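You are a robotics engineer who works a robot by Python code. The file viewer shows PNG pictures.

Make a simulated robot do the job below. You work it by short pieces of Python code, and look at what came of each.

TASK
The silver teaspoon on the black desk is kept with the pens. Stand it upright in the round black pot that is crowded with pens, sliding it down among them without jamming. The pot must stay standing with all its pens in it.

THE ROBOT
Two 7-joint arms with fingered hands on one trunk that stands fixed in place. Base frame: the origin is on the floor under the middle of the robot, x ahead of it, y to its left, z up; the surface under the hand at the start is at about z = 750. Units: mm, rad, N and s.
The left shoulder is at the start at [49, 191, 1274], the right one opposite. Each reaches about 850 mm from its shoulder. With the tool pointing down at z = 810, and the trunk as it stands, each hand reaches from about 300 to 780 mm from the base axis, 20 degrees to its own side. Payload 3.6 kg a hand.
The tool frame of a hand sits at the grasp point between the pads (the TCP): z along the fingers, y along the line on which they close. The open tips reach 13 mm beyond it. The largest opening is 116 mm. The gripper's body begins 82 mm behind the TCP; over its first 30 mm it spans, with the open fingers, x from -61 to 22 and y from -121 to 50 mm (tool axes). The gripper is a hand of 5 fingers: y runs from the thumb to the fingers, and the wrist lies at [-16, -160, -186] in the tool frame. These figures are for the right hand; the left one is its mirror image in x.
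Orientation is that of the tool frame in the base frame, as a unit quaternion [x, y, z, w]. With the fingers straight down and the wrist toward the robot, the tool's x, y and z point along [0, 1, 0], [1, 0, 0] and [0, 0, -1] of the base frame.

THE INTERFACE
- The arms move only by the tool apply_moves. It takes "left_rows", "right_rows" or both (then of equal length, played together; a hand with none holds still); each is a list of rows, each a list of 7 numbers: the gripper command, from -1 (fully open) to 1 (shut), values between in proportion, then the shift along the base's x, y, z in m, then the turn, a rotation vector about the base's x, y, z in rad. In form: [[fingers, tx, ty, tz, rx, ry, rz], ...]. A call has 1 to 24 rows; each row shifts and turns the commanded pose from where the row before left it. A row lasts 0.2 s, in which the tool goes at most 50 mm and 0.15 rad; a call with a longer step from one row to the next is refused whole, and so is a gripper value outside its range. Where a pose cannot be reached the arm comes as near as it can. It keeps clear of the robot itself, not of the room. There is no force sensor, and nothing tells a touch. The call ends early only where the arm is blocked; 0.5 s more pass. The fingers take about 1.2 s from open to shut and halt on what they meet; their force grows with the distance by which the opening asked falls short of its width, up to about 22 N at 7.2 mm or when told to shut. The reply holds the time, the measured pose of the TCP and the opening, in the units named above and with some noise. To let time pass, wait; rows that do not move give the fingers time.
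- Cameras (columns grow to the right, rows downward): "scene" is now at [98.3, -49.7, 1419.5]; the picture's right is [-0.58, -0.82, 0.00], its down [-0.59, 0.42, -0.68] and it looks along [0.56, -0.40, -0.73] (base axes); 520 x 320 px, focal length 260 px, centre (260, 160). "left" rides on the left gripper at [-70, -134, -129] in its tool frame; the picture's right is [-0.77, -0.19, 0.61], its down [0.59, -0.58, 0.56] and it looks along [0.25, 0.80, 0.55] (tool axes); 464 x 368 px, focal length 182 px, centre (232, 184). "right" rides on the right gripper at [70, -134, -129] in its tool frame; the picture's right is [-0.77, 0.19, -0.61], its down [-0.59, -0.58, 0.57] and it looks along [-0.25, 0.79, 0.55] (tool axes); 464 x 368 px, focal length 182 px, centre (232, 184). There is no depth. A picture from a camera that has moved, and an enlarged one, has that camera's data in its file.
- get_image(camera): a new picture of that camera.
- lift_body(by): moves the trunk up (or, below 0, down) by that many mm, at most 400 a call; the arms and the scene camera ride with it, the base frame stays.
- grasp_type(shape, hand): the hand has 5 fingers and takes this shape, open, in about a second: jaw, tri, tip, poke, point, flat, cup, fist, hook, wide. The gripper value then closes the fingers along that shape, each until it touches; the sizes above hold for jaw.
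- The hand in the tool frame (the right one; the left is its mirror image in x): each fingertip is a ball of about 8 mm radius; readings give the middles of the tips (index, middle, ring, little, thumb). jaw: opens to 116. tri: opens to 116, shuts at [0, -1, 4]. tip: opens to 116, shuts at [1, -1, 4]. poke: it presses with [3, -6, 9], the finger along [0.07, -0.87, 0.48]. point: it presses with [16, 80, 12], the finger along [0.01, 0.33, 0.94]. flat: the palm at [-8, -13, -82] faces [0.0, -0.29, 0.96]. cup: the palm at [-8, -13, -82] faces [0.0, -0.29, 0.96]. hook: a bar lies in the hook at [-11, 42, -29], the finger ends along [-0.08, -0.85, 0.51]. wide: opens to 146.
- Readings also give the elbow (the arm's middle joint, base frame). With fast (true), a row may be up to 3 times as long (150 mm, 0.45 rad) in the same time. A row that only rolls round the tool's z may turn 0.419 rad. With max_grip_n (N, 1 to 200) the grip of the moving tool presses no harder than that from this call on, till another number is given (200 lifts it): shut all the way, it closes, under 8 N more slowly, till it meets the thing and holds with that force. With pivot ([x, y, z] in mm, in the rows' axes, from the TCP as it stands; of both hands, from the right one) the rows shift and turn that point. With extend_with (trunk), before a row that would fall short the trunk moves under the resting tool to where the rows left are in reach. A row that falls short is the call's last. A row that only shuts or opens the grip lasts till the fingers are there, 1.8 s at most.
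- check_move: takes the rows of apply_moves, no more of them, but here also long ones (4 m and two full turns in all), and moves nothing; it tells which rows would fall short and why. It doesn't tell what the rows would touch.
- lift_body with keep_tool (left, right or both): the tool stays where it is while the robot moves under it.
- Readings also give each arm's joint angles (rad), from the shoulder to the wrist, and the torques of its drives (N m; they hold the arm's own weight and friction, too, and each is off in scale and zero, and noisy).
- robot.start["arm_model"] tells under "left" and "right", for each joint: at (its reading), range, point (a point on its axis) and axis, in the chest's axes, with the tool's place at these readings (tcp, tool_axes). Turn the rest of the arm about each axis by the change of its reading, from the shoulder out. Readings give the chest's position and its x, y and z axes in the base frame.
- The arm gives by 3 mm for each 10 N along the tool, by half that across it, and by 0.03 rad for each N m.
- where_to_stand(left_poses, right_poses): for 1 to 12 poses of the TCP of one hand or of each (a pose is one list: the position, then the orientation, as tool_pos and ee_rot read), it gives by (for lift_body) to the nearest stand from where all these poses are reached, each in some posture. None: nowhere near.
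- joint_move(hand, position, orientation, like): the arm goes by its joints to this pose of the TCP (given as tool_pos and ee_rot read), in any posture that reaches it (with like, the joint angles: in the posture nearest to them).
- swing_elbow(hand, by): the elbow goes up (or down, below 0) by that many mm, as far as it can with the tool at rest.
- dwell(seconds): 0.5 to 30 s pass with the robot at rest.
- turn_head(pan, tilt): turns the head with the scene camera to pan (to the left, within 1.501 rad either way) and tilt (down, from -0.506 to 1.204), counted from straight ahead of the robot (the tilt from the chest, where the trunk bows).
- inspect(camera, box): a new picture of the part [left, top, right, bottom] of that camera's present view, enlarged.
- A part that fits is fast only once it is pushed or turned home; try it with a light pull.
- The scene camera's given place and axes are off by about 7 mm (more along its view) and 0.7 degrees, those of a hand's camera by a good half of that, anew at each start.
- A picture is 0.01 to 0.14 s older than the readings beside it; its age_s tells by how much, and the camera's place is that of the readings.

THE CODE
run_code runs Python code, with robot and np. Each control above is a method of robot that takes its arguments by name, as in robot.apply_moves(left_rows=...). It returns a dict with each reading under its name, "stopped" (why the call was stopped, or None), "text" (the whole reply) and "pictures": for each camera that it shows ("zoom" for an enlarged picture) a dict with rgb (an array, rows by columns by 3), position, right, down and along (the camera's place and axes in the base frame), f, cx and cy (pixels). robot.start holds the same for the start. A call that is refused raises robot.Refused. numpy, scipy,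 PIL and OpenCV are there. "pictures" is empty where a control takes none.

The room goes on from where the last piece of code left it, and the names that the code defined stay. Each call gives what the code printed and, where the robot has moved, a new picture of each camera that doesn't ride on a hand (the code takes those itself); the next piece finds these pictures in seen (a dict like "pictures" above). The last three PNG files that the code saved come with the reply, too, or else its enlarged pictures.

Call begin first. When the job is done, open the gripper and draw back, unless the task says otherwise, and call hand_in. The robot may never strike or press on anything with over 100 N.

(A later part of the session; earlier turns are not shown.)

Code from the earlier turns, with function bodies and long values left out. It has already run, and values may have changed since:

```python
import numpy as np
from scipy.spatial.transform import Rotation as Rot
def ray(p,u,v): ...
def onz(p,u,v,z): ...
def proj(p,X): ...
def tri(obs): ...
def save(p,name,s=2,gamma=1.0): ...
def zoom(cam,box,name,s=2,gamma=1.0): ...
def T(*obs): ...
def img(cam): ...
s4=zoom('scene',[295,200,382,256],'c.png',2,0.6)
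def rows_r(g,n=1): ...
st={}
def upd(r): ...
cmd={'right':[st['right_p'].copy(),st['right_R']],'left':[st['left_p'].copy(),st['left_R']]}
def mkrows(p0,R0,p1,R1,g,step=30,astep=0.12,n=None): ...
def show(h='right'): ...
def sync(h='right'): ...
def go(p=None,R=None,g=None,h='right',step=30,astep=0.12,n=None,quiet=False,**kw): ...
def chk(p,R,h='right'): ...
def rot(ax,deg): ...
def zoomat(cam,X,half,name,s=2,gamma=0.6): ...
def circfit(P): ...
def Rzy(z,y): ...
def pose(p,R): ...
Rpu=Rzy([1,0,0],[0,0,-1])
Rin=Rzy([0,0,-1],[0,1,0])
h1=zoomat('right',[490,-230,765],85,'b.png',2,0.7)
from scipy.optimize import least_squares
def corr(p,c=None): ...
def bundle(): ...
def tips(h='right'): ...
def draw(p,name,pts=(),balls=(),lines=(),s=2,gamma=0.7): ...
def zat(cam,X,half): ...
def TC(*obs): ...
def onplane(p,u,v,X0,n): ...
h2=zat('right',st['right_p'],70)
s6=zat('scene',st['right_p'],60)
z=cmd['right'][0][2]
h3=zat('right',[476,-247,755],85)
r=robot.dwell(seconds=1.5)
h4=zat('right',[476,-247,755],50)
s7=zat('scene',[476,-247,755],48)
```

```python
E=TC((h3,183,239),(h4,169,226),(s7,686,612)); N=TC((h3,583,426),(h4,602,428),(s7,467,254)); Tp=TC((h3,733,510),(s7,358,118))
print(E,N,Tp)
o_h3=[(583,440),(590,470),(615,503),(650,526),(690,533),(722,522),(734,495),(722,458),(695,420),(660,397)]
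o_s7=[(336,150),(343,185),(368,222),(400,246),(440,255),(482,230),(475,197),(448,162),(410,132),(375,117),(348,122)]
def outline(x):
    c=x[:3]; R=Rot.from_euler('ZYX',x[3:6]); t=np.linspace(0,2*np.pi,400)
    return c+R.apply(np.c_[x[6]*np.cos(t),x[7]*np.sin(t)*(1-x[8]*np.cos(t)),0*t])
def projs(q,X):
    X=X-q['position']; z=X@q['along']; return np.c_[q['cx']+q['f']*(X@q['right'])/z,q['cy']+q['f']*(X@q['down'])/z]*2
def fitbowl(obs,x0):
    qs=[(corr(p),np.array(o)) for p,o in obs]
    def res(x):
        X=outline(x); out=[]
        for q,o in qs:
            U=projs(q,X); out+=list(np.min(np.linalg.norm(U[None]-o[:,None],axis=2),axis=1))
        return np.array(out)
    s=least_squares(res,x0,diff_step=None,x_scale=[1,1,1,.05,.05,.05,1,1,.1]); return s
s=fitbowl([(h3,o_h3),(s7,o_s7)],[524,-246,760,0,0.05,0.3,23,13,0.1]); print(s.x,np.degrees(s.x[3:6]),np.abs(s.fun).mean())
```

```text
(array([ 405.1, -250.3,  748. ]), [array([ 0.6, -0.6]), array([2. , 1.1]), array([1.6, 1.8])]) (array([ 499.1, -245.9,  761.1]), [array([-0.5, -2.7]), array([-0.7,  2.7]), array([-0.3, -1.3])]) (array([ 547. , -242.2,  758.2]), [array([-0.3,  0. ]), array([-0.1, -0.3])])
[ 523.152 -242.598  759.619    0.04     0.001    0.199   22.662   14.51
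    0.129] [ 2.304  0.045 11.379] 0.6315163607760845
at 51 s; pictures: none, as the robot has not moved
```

```python
cl_h3=[(183,239),(205,252),(240,270),(280,289),(320,307),(360,323),(400,339),(450,359),(500,381)]
cl_s7=np.array([(686,612),(670,588),(650,560),(625,525),(600,483),(575,435),(550,388),(525,345),(495,296),(467,254)],float)
def curve(pa,ptsa,pb,ptsb):
    qa,qb=corr(pa),corr(pb); t=np.linspace(0,len(ptsb)-1,300)
    B=np.c_[np.interp(t,range(len(ptsb)),ptsb[:,0]),np.interp(t,range(len(ptsb)),ptsb[:,1])]
    out=[]
    for u,v in ptsa:
        o,d=ray(qa,u/2,v/2); X=o+np.linspace(60,600,2200)[:,None]*d; U=projs(qb,X)
        D=np.linalg.norm(U[:,None]-B[None],axis=2).min(1); out.append(X[D.argmin()])
    return np.array(out)
print(curve(h3,cl_h3,s7,cl_s7))
AM=robot.start['arm_model']['right']; RNG=np.array(AM['range'])
def fk(q):
    R=np.eye(3); t=np.zeros(3); pts=[]
    for i in range(7):
        a=np.array(AM['axis'][i]); p=np.array(AM['point'][i]); Ri=Rot.from_rotvec(a/np.linalg.norm(a)*(q[i]-AM['at'][i])).as_matrix()
        pts.append(R@p+t); t=R@(p-Ri@p)+t; R=R@Ri
    return R@AM['tcp']+t, R@np.array(AM['tool_axes']).T, np.array(pts)
def chest(r): return np.array(r['chest position']),np.array(r['chest axes']).T
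def iks(p,R,ch,n=40,seed=0):
    c,C=ch; pc=C.T@(np.array(p)-c); Rc=C.T@R.as_matrix(); rng=np.random.default_rng(seed); out=[]
    def res(q):
        a,b,_=fk(q); return np.r_[(a-pc)/200,Rot.from_matrix(b@Rc.T).as_rotvec()]
    for i in range(n):
        s=least_squares(res,rng.uniform(RNG[:,0],RNG[:,1]),bounds=(RNG[:,0],RNG[:,1]),max_nfev=60)
        if s.cost<1e-6: out.append((np.minimum(s.x-RNG[:,0],RNG[:,1]-s.x).min(),s.x,c+C@fk(s.x)[2][3]))
    out.sort(key=lambda a:-a[0]); return out
a,b,_=fk(st['r']['right_joint angles']); c,C=chest(st['r']); print(c+C@a,st['right_p'])
for nm,ch in [('now',chest(st['r'])),('start',chest(robot.start))]:
    for nm2,p,R in [('pu',[418,-250,747],Rpu),('in',[564,-72,885],Rin)]:
        print(nm,nm2)
        for m,q,el in iks(p,R,ch,25)[:6]: print('  ',round(m,2),np.round(q,2),np.round(el))
```

```text
[[ 405.055 -250.509  747.77 ]
 [ 410.206 -250.234  747.505]
 [ 418.21  -249.713  747.766]
 [ 427.361 -248.98   748.363]
 [ 436.519 -248.44   749.581]
 [ 445.453 -248.08   751.695]
 [ 454.411 -247.927  754.132]
 [ 465.914 -247.344  756.672]
 [ 477.948 -246.883  758.838]]
[ 450.374 -333.064  897.545] [ 450.2 -332.8  897.2]
now pu
   0.01 [-0.24 -0.03  0.13  2.5   0.17 -1.37  2.99] [ -28. -188.  789.]
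   0.01 [-0.15 -0.38  0.33  2.51  0.15 -1.43  2.61] [  7. -87. 798.]
   0.0 [-0.05  1.09 -0.49  2.51  0.07 -1.2  -2.03] [  58. -464.  929.]
   0.0 [-0.03  1.12 -0.52  2.51  0.07 -1.19 -1.99] [  63. -468.  934.]
   0.0 [-0.03  1.12 -0.52  2.51  0.07 -1.19 -1.99] [  64. -468.  935.]
now in
   1.02 [ 1.5   1.11 -1.32  1.46 -0.74  0.99  1.95] [ 338. -387. 1108.]
   1.0 [ 1.48  1.1  -1.29  1.46 -0.77  1.    1.97] [ 338. -387. 1104.]
   0.58 [ 1.08  0.81 -0.49  1.44  1.78 -1.43 -0.93] [ 335. -358.  984.]
   0.51 [ 1.05  0.76 -0.39  1.44  1.7  -1.5  -0.91] [ 335. -347.  970.]
   0.49 [ 1.96  1.06 -2.08  1.45 -0.09  0.84  1.51] [ 348. -349. 1199.]
   0.06 [ 2.15  0.92 -2.45  1.45 -2.8  -0.86 -1.93] [ 355. -306. 1237.]
start pu
   0.68 [ 0.14  0.92 -1.03  1.83 -0.28 -0.82 -1.66] [  79. -425. 1062.]
   0.21 [-0.28  0.35 -0.25  1.81  0.02 -0.71 -2.79] [ -43. -290.  980.]
   0.11 [-0.31 -0.02  0.07  1.81  0.18 -0.75  2.9 ] [ -48. -186.  965.]
   0.05 [ 1.17  0.7  -2.51  1.82 -0.26 -1.15 -0.43] [ 309. -331. 1169.]
   0.0 [ 0.16  0.93 -1.06  1.83  2.86  0.83  1.51] [  84. -426. 1065.]
   0.0 [-0.19 -0.4   0.47  1.81 -2.86  0.85 -0.82] [ -6. -83. 977.]
start in
   0.84 [ 1.23  0.7  -1.58  0.87 -0.48  0.97  1.44] [ 332. -307. 1200.]
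   0.84 [ 1.21  0.69 -1.52  0.87 -0.54  0.98  1.47] [ 330. -308. 1195.]
   0.83 [ 1.07  0.66 -1.15  0.87 -0.91  1.08  1.6 ] [ 317. -310. 1163.]
   0.57 [ 0.85  0.4  -0.3   0.86  1.41 -1.44 -1.45] [ 294. -267. 1094.]
   0.29 [ 1.49 -0.05  2.28  0.86 -1.03 -1.61 -2.3 ] [ 349. -119. 1204.]
   0.16 [ 1.52  0.57 -2.38  0.86 -2.7  -0.96 -2.11] [ 358. -259. 1254.]
at 51 s; pictures: none, as the robot has not moved
```

```python
r=robot.lift_body(by=130); upd(r); sync('right'); sync('left'); show(); show('left')
zd=np.array([0.996,0.0645,0.061]); zd/=np.linalg.norm(zd)
Rp=Rzy(zd,[0,np.sin(np.radians(11)),-np.cos(np.radians(11))])
c=chk([430,-270,900],Rp)
```

```text
right pos [452.4, -330.8, 1028.3] err [0. 0. 0.] rerr [0. 0. 0.] w 28.8 q [0.611, 1.101, -0.01, 1.316, 1.932, -1.854, -1.312] elbow [195.2, -452.4, 1122.4] stopped None
left pos [582.8, 249.9, 1419.6] err [0. 0. 0.] rerr [0. 0. 0.] w 116.0 q [1.187, 0.892, 0.113, 2.012, 0.574, -1.587, 0.452] elbow [308.6, 375.8, 1191.1] stopped None
every row is in reach
right fingertips at the last pose, as now bent (base frame): [[436.0, -275.0, 878.0], [434.0, -256.0, 881.0], [375.0, -252.0, 928.0], [365.0, -243.0, 933.0], [432.0, -274.0, 924.0]]
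at 53 s; pictures: scene
```

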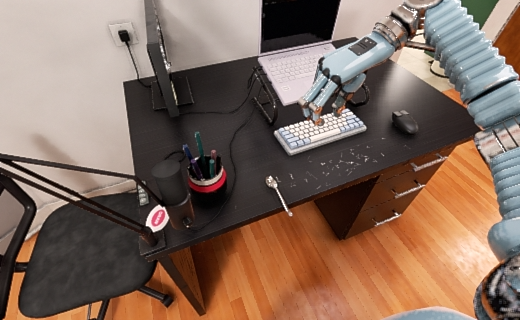

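```python
go([430,-270,900],Rp)
TG=np.array([422.0,-249.4,747.0])-3.5*zd   # TCP at the pinch
PRE=TG-45*zd
chk([PRE[0],PRE[1],860],Rp)
chk(PRE,Rp)
```

```text
right pos [430.3, -269.2, 900.6] err [0.3 0.8 0.6] rerr [ 0.005  0.001 -0.006] w 28.8 q [-0.241, 1.037, -0.175, 2.365, 0.48, -0.876, -2.32] elbow [-3.8, -460.2, 1058.5] stopped None
every row is in reach
right fingertips at the last pose, as now bent (base frame): [[380.0, -257.0, 838.0], [379.0, -239.0, 842.0], [319.0, -235.0, 889.0], [309.0, -225.0, 893.0], [376.0, -256.0, 884.0]]
every row is in reach
right fingertips at the last pose, as now bent (base frame): [[380.0, -257.0, 722.0], [379.0, -239.0, 726.0], [319.0, -235.0, 773.0], [309.0, -225.0, 777.0], [376.0, -256.0, 768.0]]
at 57 s; pictures: scene
```

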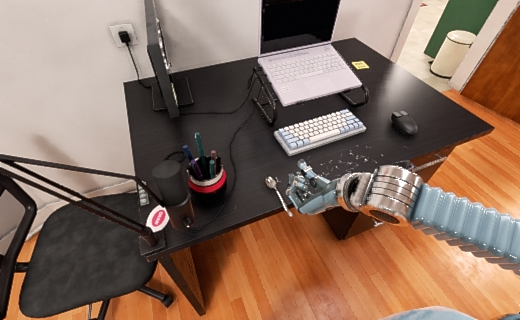

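```python
go([PRE[0],PRE[1],850],Rp,step=25)
go(PRE,Rp,step=20)
r=robot.dwell(seconds=0.5); upd(r); show()
tp=tips(); print(tp)
h5=zat('right',TG,70); s8=zat('scene',TG,45)
draw(h5,'a.png',pts=[E[0],N[0],Tp[0]],balls=tp[[0,1,4]]); draw(s8,'b.png',pts=[E[0],N[0],Tp[0]],balls=tp[[0,1,4]])
```

```text
right pos [374.3, -251.7, 849.9] err [ 0.6  0.8 -0.1] rerr [ 0.004  0.    -0.007] w 28.8 q [-0.433, 0.904, -0.251, 2.375, 0.243, -0.766, -2.342] elbow [-62.6, -429.5, 1040.3] stopped None
right pos [373.9, -250.7, 744.7] err [0.2 1.8 0.7] rerr [ 0.003 -0.001 -0.006] w 28.8 q [-0.387, 0.737, -0.38, 2.026, 0.122, -0.511, -2.423] elbow [-66.3, -389.2, 1001.1] stopped None
right pos [373.4, -250.3, 744.7] err [-0.3  2.2  0.7] rerr [ 0.004  0.002 -0.007] w 28.8 q [-0.387, 0.738, -0.382, 2.028, 0.124, -0.515, -2.423] elbow [-65.0, -393.3, 997.9] stopped None
[[ 379.757 -255.467  722.001]
 [ 379.104 -236.799  725.024]
 [ 319.643 -233.24   771.735]
 [ 308.961 -222.868  775.977]
 [ 375.985 -254.518  767.869]]
at 61 s; pictures: scene, a.png, b.png
```

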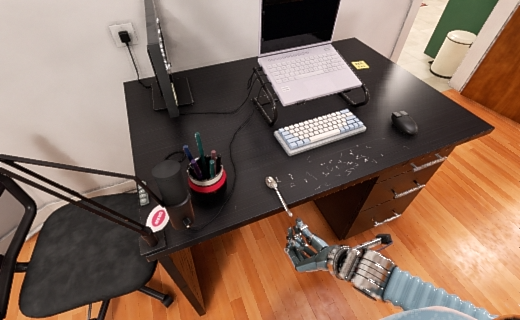

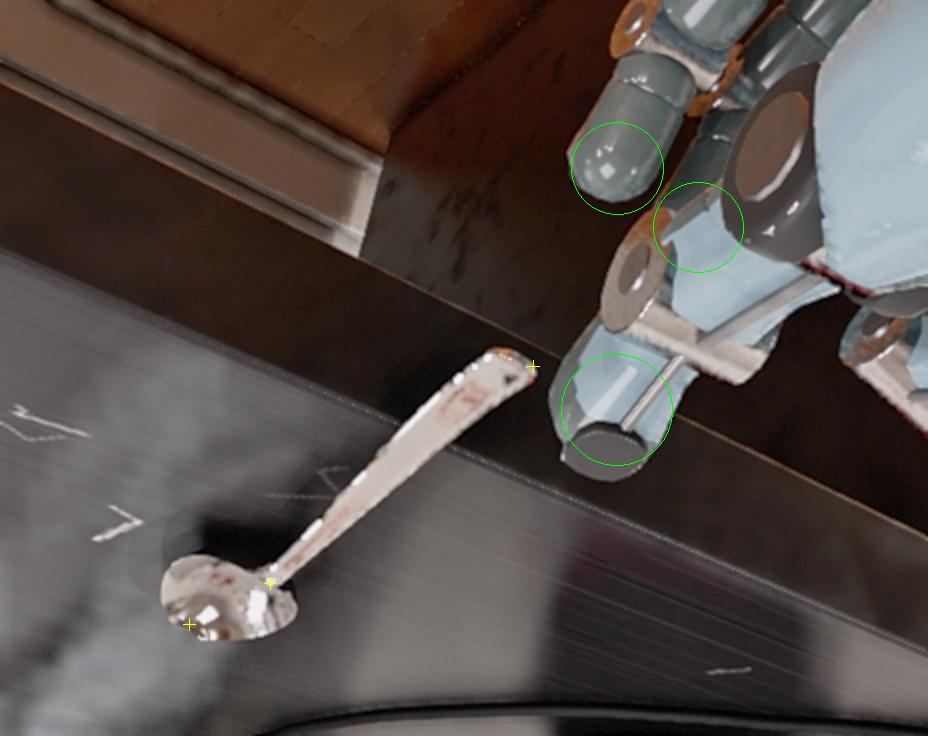

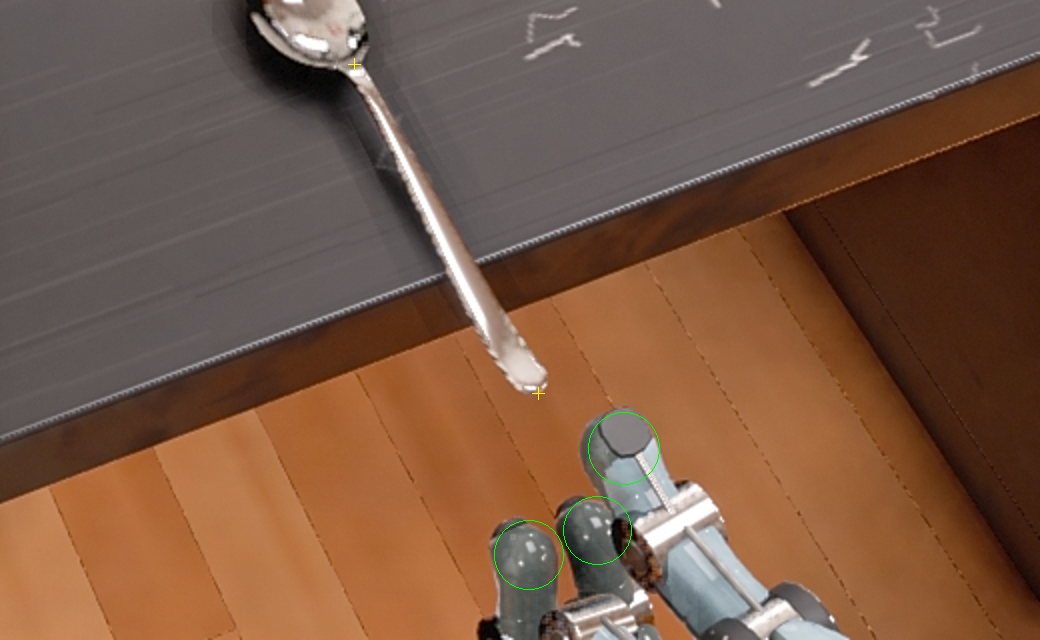

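```python
def intool(X): return st['right_R'].inv().apply(np.array(X)-st['right_p'])
C=curve(h5,[(514,358),(490,380),(460,405),(420,442),(380,480),(340,516),(300,553)],s8,np.array([(535,391),(518,362),(497,330),(470,282),(445,237),(420,188),(395,140),(372,98)],float))
print(C); print(intool(C))
go(TG+[0,-2.5,-0.5],step=8)
r=robot.dwell(seconds=0.5); upd(r); show()
tp=tips(); print(tp, intool(C))
h6=zat('right',TG,50); s9=zat('scene',TG,44)
draw(h6,'a.png',pts=C,balls=tp[[0,1,4]]); draw(s9,'b.png',pts=C,balls=tp[[0,1,4]])
```

```text
[[ 410.583 -250.991  744.658]
 [ 418.432 -250.307  745.725]
 [ 428.579 -249.561  746.712]
 [ 442.289 -248.704  749.124]
 [ 456.649 -247.842  751.951]
 [ 471.114 -247.394  754.9  ]
 [ 486.835 -246.661  758.025]]
[[  3.21    1.635  37.014]
 [  2.866   1.09   44.939]
 [  2.633   0.743  55.152]
 [  2.257  -0.811  69.008]
 [  1.84   -2.741  83.535]
 [  1.81   -4.867  98.151]
 [  1.554  -7.05  114.044]]
right pos [417.6, -250.8, 748.4] err [-0.9  1.3  2.1] rerr [ 0.004  0.002 -0.007] w 28.8 q [-0.246, 0.745, -0.403, 1.958, 0.201, -0.56, -2.435] elbow [-23.3, -395.1, 989.4] stopped None
right pos [417.6, -250.9, 748.4] err [-0.9  1.2  2.1] rerr [ 0.004  0.002 -0.007] w 28.8 q [-0.248, 0.745, -0.403, 1.958, 0.201, -0.56, -2.433] elbow [-23.3, -395.1, 989.4] stopped None
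[[ 423.957 -256.067  725.701]
 [ 423.304 -237.399  728.724]
 [ 363.843 -233.84   775.435]
 [ 353.161 -223.468  779.677]
 [ 420.185 -255.118  771.569]] [[ 0.34   3.32  -7.219]
 [-0.004  2.776  0.705]
 [-0.237  2.428 10.919]
 [-0.613  0.874 24.774]
 [-1.03  -1.056 39.301]
 [-1.06  -3.182 53.917]
 [-1.316 -5.365 69.811]]
at 63 s; pictures: scene, a.png, b.png
```

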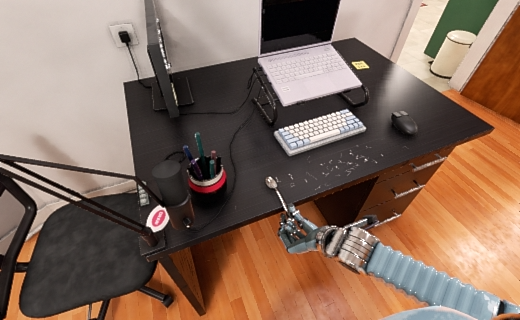

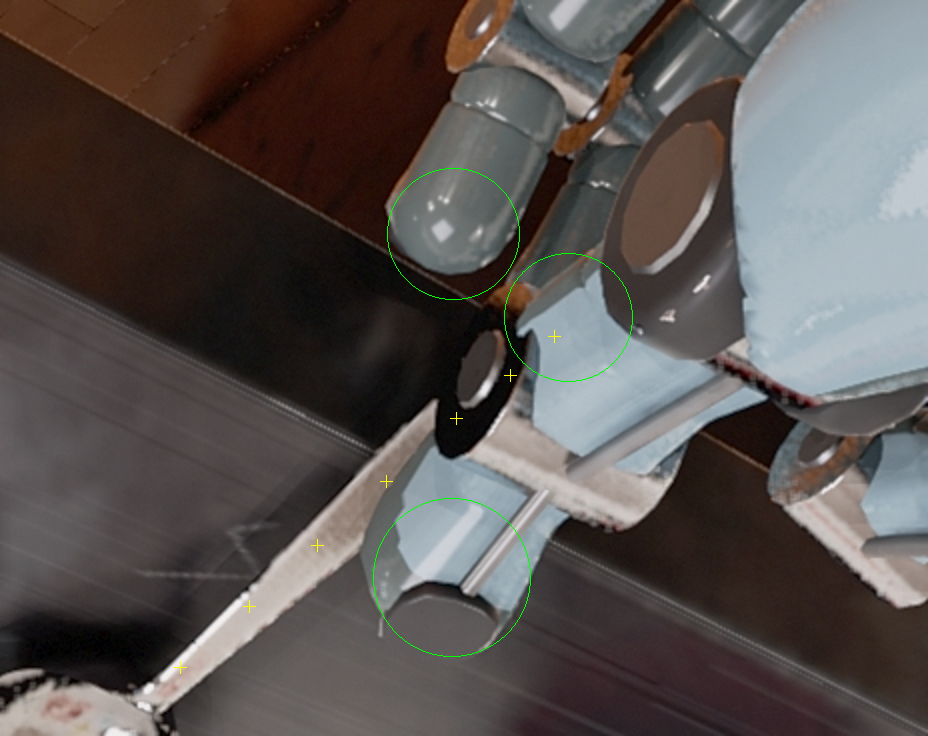

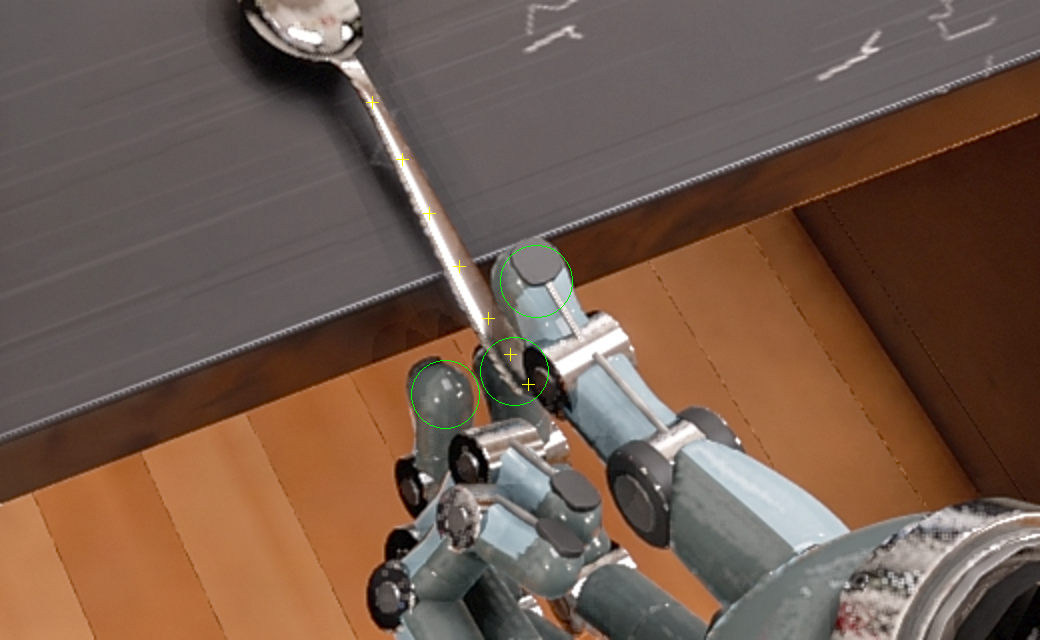

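```python
go(cmd['right'][0]+[1.0,0.6,-3.0])
go(g=0.78)
r=robot.dwell(seconds=0.5); upd(r); show(); print(r['right_fingertips'])
tp=tips(); print(intool(C))
h6=zat('right',TG+[25,0,0],60); s9=zat('scene',TG+[25,0,0],44)
draw(h6,'a.png',pts=C,balls=tp[[0,1,4]]); draw(s9,'b.png',pts=C,balls=tp[[0,1,4]])
```

```text
right pos [419.7, -251.2, 744.3] err [0.2 0.3 1. ] rerr [ 0.004  0.002 -0.005] w 28.8 q [-0.241, 0.738, -0.408, 1.944, 0.197, -0.553, -2.435] elbow [-21.6, -392.2, 985.5] stopped None
right pos [419.5, -251.4, 744.3] err [-0.   0.1  1. ] rerr [ 0.002  0.002 -0.007] w 11.9 q [-0.241, 0.74, -0.408, 1.944, 0.197, -0.555, -2.435] elbow [-25.3, -392.7, 985.4] stopped None
right pos [419.5, -251.3, 744.3] err [-0.   0.2  1. ] rerr [ 0.002  0.002 -0.007] w 11.6 q [-0.241, 0.74, -0.408, 1.944, 0.197, -0.553, -2.435] elbow [-25.3, -392.7, 985.4] stopped None
[[9.6, 14.3, 5.3], [-8.6, 14.6, 4.8], [-25.6, -25.6, -51.0], [-37.3, -28.2, -60.8], [-0.6, -14.8, 3.9]]
[[-0.976 -0.705 -8.848]
 [-1.319 -1.251 -0.924]
 [-1.551 -1.6    9.29 ]
 [-1.923 -3.157 23.145]
 [-2.337 -5.089 37.672]
 [-2.362 -7.217 52.288]
 [-2.614 -9.403 68.181]]
at 65 s; pictures: scene, a.png, b.png
```

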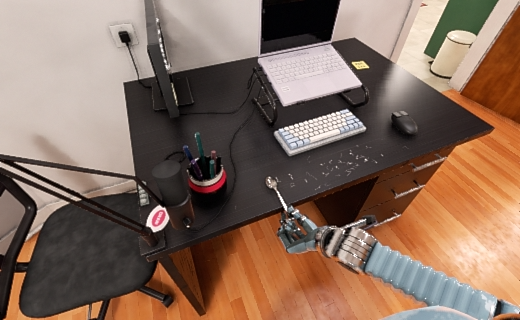

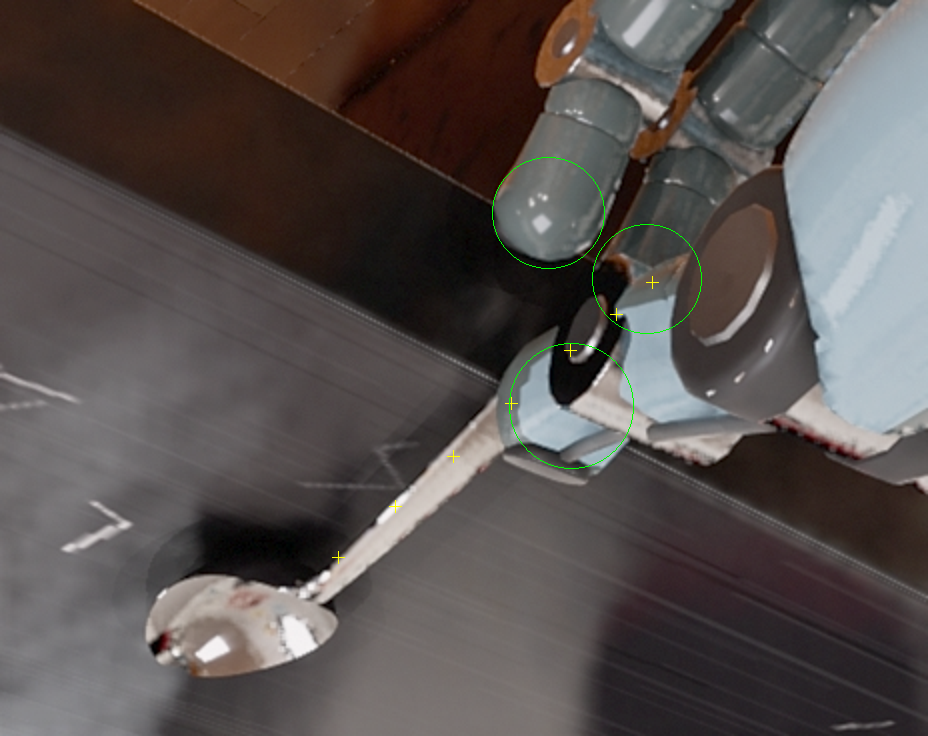

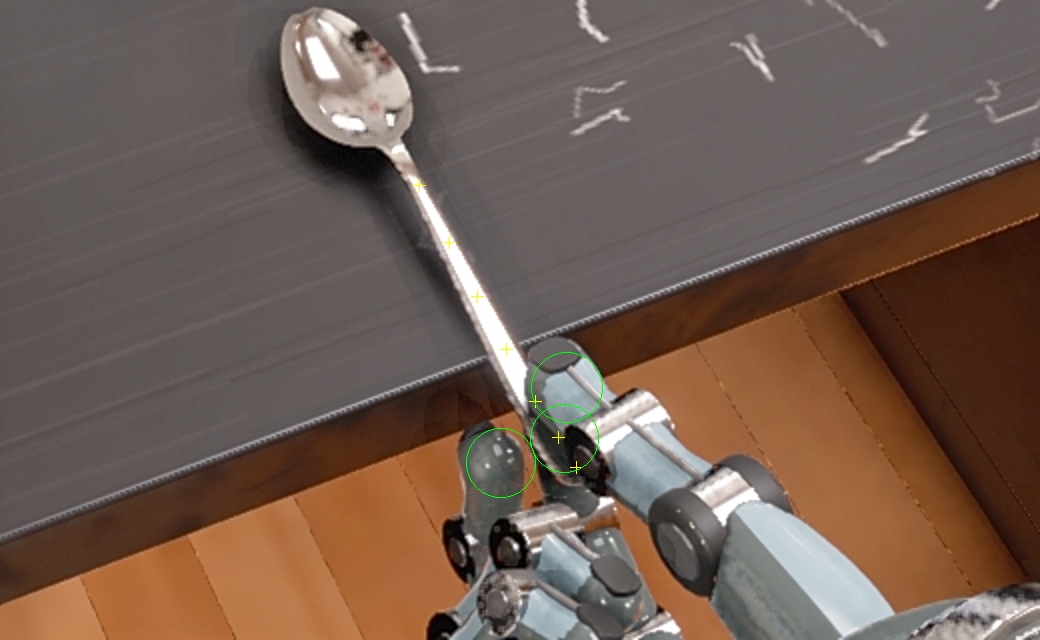

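```python
go(cmd['right'][0]+[0,0.8,1.5])
go(g=1.0,max_grip_n=12)
r=robot.dwell(seconds=0.8); upd(r); show(); print(r['right_fingertips'])
tp=tips(); print(intool(C))
h6=zat('right',TG+[25,0,0],60); s9=zat('scene',TG+[45,0,0],48)
draw(h6,'a.png',pts=C,balls=tp[[0,1,4]]); draw(s9,'b.png',pts=C,balls=tp[[0,1,4]])
```

```text
right pos [419.7, -248.6, 745.0] err [0.2 2.1 0.2] rerr [ 0.002  0.002 -0.007] w 11.6 q [-0.241, 0.737, -0.408, 1.95, 0.194, -0.559, -2.433] elbow [-22.6, -392.7, 987.9] stopped None
right pos [419.5, -249.0, 745.5] err [-0.   1.7  0.7] rerr [ 0.005  0.001 -0.006] w 0.0 q [-0.241, 0.738, -0.407, 1.953, 0.195, -0.562, -2.433] elbow [-22.6, -392.7, 987.9] stopped None
right pos [419.4, -249.0, 745.4] err [-0.1  1.7  0.6] rerr [ 0.001  0.003 -0.004] w 0.3 q [-0.243, 0.738, -0.407, 1.953, 0.195, -0.56, -2.433] elbow [-22.6, -392.7, 987.9] stopped None
[[9.5, 5.1, 4.4], [-10.6, 6.3, 4.2], [-26.4, -26.9, -61.6], [-37.0, -27.8, -68.9], [0.5, -7.3, 2.3]]
[[ 1.468 -0.06  -8.95 ]
 [ 1.148 -0.616 -1.025]
 [ 0.947 -0.979  9.188]
 [ 0.616 -2.553 23.042]
 [ 0.247 -4.505 37.568]
 [ 0.267 -6.652 52.181]
 [ 0.063 -8.858 68.072]]
at 67 s; pictures: scene, a.png, b.png
```

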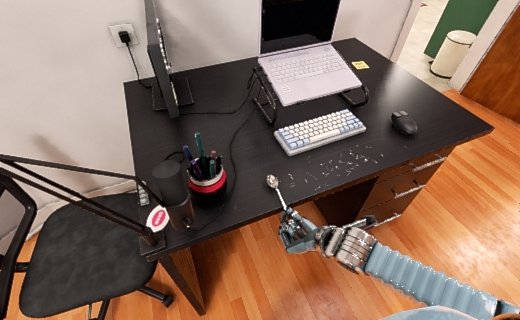

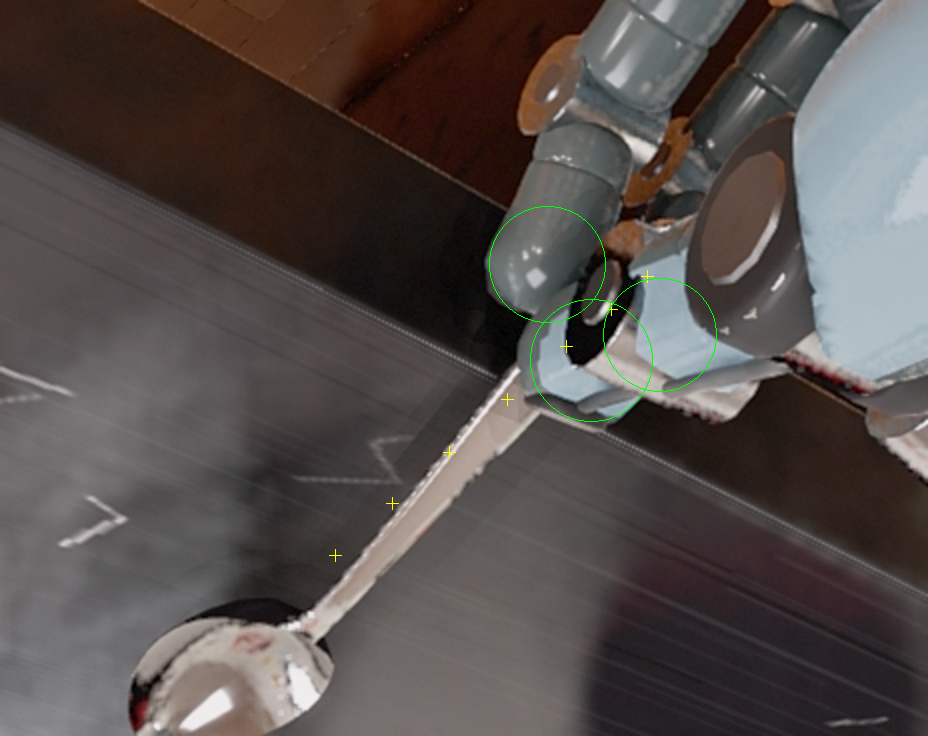

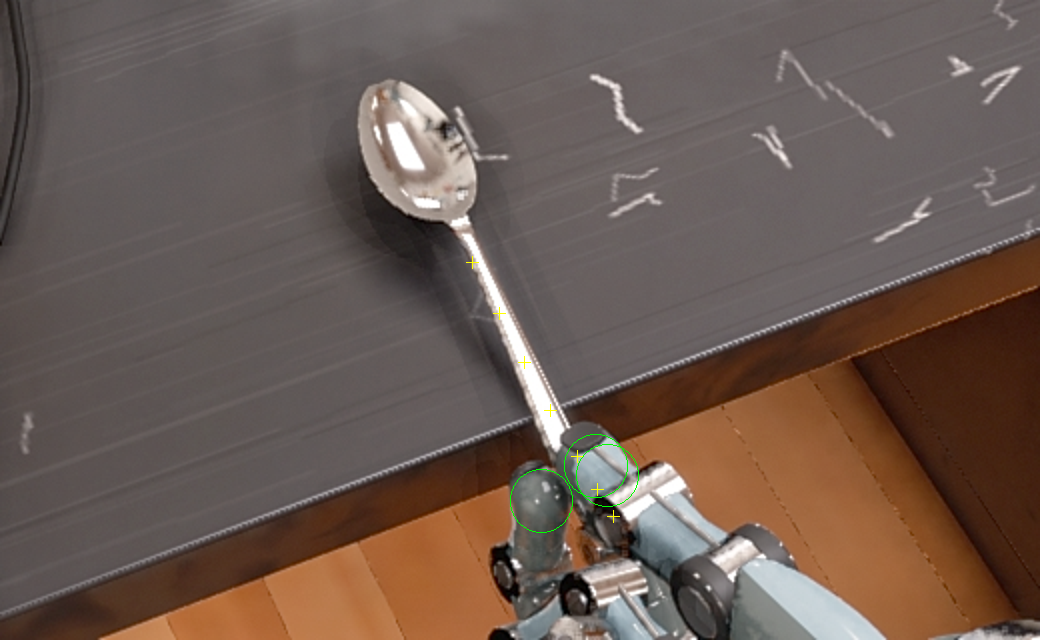

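```python
BOX=[110,170,290,313]
def hz():
    p=robot.inspect(camera='right',box=BOX)['pictures']['zoom']; p['cam']='right'; return p
ha=hz()
go(cmd['right'][0]+[0,0,10],step=3)
r=robot.dwell(seconds=1.0); upd(r); show(); print(r['right_fingertips'])
hb=hz(); s9=zat('scene',TG+[55,0,10],48)
draw(ha,'a.png'); draw(hb,'b.png'); draw(s9,'c.png')
```

```text
right pos [419.3, -248.4, 755.7] err [-0.2  2.3  0.9] rerr [ 0.005  0.003 -0.004] w 0.1 q [-0.248, 0.754, -0.4, 1.988, 0.201, -0.586, -2.423] elbow [-22.5, -396.7, 990.9] stopped None
right pos [419.4, -248.4, 755.7] err [-0.1  2.3  0.9] rerr [ 0.005  0.003 -0.004] w 0.1 q [-0.248, 0.752, -0.4, 1.988, 0.199, -0.586, -2.423] elbow [-22.5, -396.7, 990.9] stopped None
[[9.5, 4.1, 3.9], [-9.7, 5.2, 4.1], [-26.2, -25.3, -65.3], [-37.8, -26.1, -71.9], [0.0, -4.4, 2.1]]
at 69 s; pictures: scene, a.png, b.png, c.png
```

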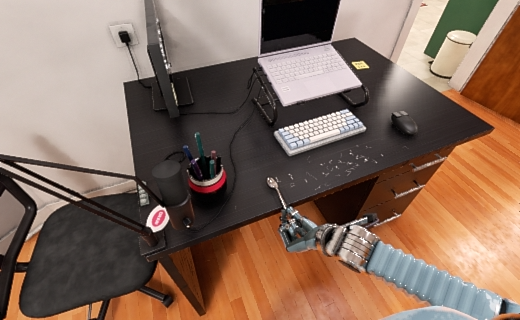

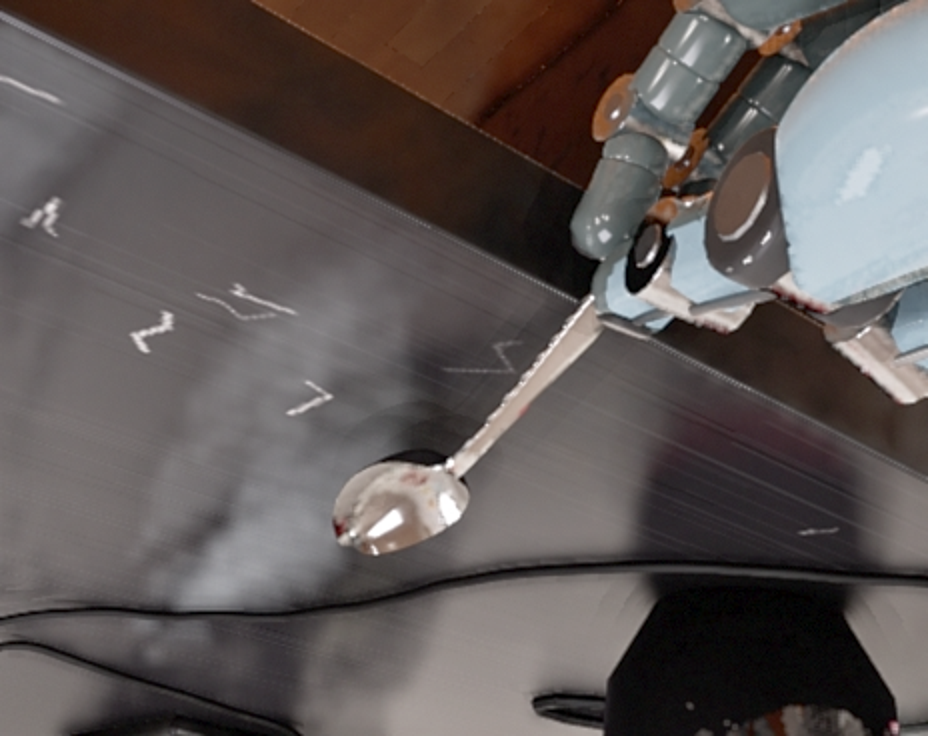

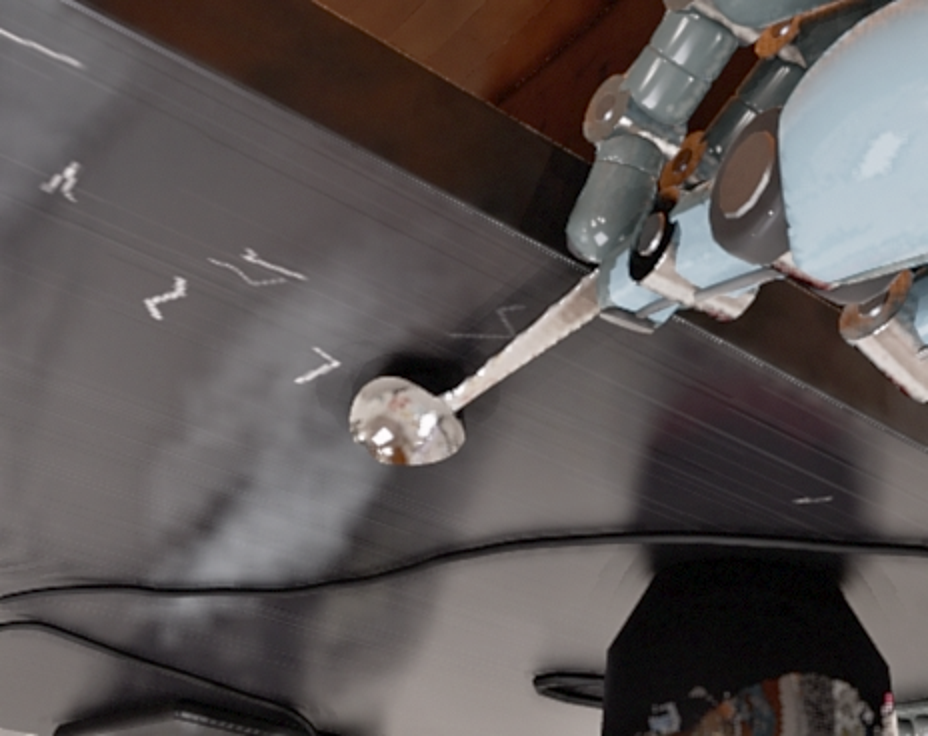

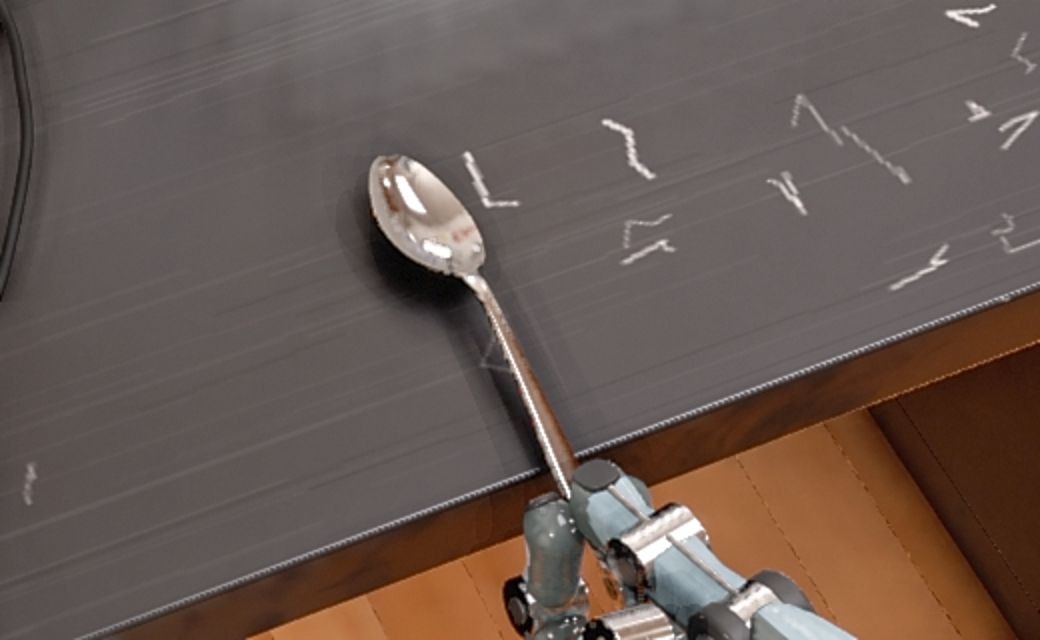

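```python
go(cmd['right'][0]+[0,0,-8],step=3)
r=robot.dwell(seconds=0.5); upd(r); show(); print(r['right_fingertips'])
hb=zat('right',st['right_p'],39); s9=zat('scene',st['right_p'],30)
tp=tips()
draw(hb,'a.png',balls=tp[[0,1,4]]); draw(s9,'b.png',balls=tp[[0,1,4]])
```

```text
right pos [420.0, -248.9, 747.8] err [0.5 1.8 1. ] rerr [ 0.003  0.001 -0.004] w 0.1 q [-0.243, 0.744, -0.408, 1.96, 0.19, -0.565, -2.424] elbow [-20.9, -396.2, 989.8] stopped None
right pos [420.0, -248.9, 747.8] err [0.5 1.8 1. ] rerr [ 0.005  0.001 -0.006] w 0.1 q [-0.243, 0.744, -0.408, 1.96, 0.192, -0.565, -2.424] elbow [-22.7, -394.6, 986.9] stopped None
[[10.4, 2.9, 3.9], [-9.7, 5.2, 4.1], [-26.2, -25.3, -65.3], [-37.8, -26.1, -71.9], [0.0, -4.4, 2.1]]
at 71 s; pictures: scene, a.png, b.png
```

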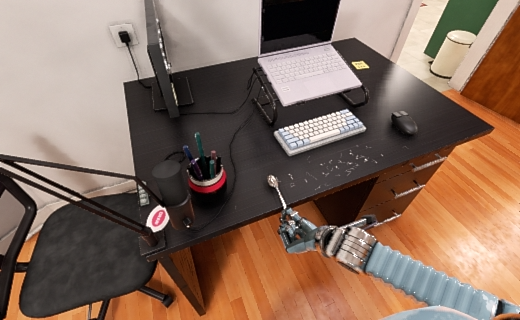

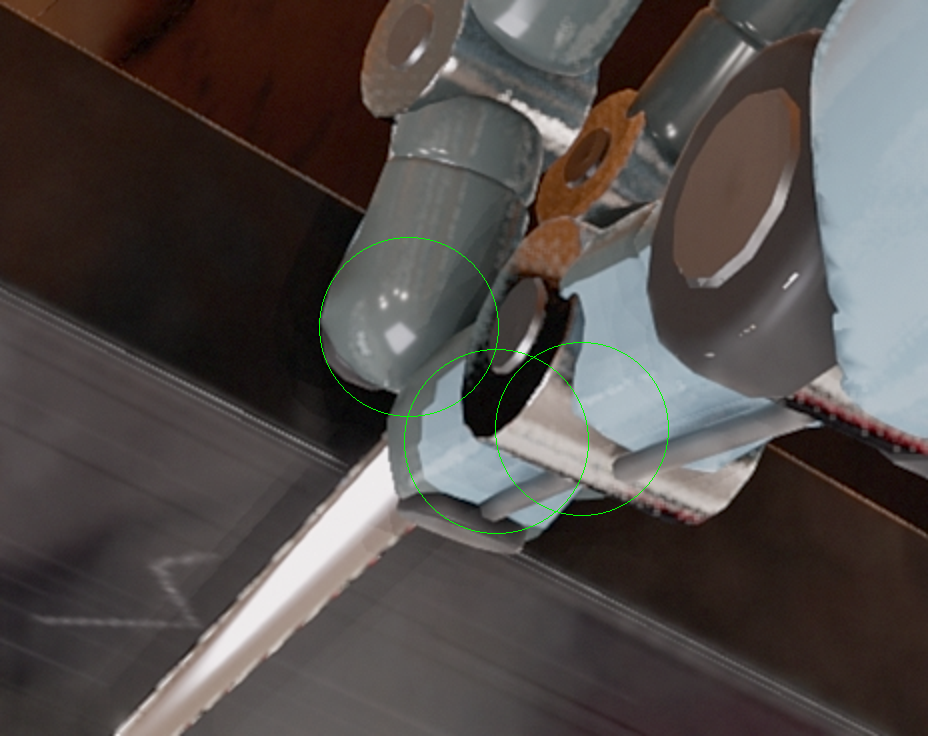

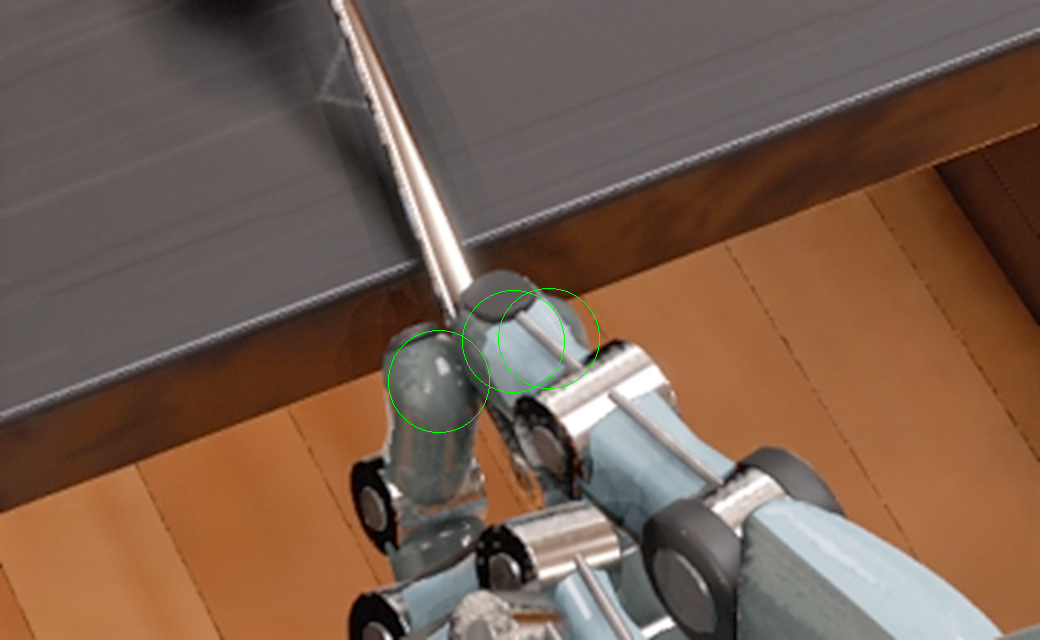

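```python
go(cmd['right'][0]+[0,0,1],g=0.93,n=3)
go(cmd['right'][0]+[0,0,1],g=0.85,n=3)
r=robot.dwell(seconds=0.5); upd(r); show(); print(r['right_fingertips'])
hb=hz(); s9=zat('scene',TG+[45,0,0],48)
tp=tips()
draw(hb,'a.png',balls=tp[[0,1,4]]); draw(s9,'b.png',balls=tp[[0,1,4]])
```

```text
right pos [419.4, -248.8, 747.7] err [-0.1  1.9 -0.1] rerr [ 0.005  0.001 -0.006] w 5.3 q [-0.241, 0.745, -0.408, 1.963, 0.194, -0.569, -2.423] elbow [-22.7, -394.6, 986.9] stopped None
right pos [418.9, -249.6, 749.6] err [-0.6  1.1  0.8] rerr [ 0.002  0.002 -0.003] w 9.7 q [-0.244, 0.745, -0.407, 1.967, 0.192, -0.571, -2.423] elbow [-22.7, -394.6, 986.9] stopped None
right pos [418.9, -249.8, 749.4] err [-0.6  0.9  0.6] rerr [ 0.002  0.002 -0.007] w 9.6 q [-0.244, 0.745, -0.407, 1.967, 0.192, -0.571, -2.423] elbow [-22.7, -394.6, 986.9] stopped None
[[9.8, 12.4, 5.5], [-9.9, 11.4, 4.3], [-25.0, -26.2, -51.0], [-37.2, -29.2, -59.7], [-0.5, -12.4, 3.2]]
at 74 s; pictures: scene, a.png, b.png
```

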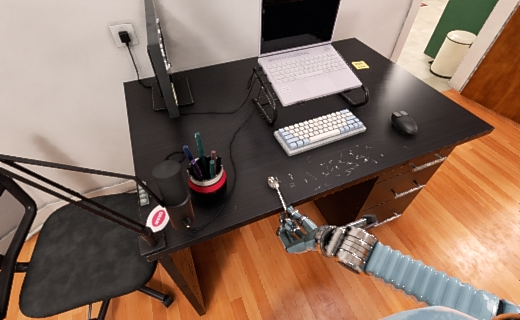

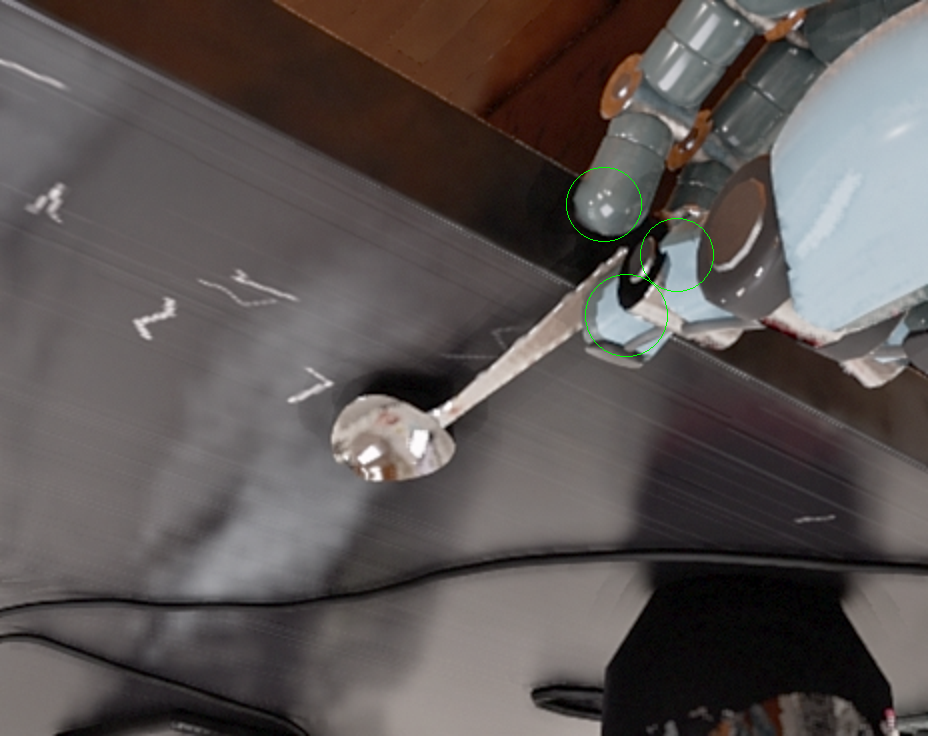

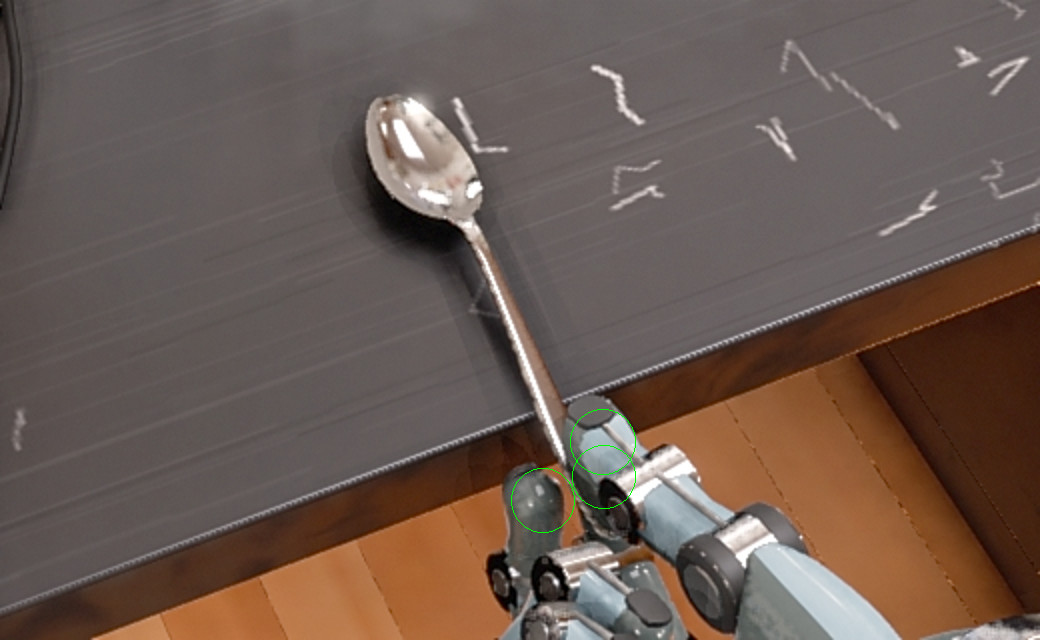

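```python
go(g=0.5,n=3)
go(cmd['right'][0]-zd*50,step=10)
r=robot.grasp_type(shape='tip',hand='right'); upd(r)
go(g=0.5,max_grip_n=12)
go(cmd['right'][0]+zd*12,step=10)
r=robot.dwell(seconds=0.5); upd(r); show(); print(r['right_fingertips'])
h5=zat('right',TG+[10,0,0],60); s8=zat('scene',TG+[45,0,0],48)
tp=tips()
draw(h5,'a.png',balls=tp[[0,4]]); draw(s8,'b.png',balls=tp[[0,4]])
```

```text
right pos [418.9, -249.8, 749.4] err [-0.6  0.9  0.6] rerr [ 0.002  0.002 -0.007] w 28.7 q [-0.244, 0.745, -0.407, 1.967, 0.192, -0.571, -2.423] elbow [-22.7, -394.6, 986.9] stopped None
right pos [368.3, -252.1, 745.7] err [-1.4  1.9 -0. ] rerr [ 0.003  0.001 -0.008] w 28.7 q [-0.401, 0.75, -0.386, 2.035, 0.108, -0.504, -2.402] elbow [-69.4, -392.9, 1005.0] stopped None
right pos [368.5, -252.1, 745.4] err [-1.2  1.9 -0.3] rerr [ 0.004  0.002 -0.007] w 24.2 q [-0.4, 0.75, -0.386, 2.035, 0.108, -0.504, -2.402] elbow [-67.9, -389.9, 1004.5] stopped None
right pos [381.1, -252.7, 746.3] err [-0.6  0.5 -0.2] rerr [ 0.004  0.002 -0.007] w 26.5 q [-0.367, 0.749, -0.38, 2.023, 0.145, -0.522, -2.423] elbow [-57.8, -392.1, 996.4] stopped None
right pos [380.8, -252.5, 746.5] err [-0.9  0.7  0. ] rerr [ 0.004  0.002 -0.007] w 26.5 q [-0.367, 0.749, -0.38, 2.023, 0.145, -0.524, -2.423] elbow [-57.8, -392.1, 996.4] stopped None
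[[0.6, 21.8, 3.4], [-10.2, -20.2, -40.5], [-25.9, -25.8, -51.2], [-37.2, -29.2, -59.7], [1.5, -23.8, 3.9]]
at 82 s; pictures: scene, a.png, b.png
```

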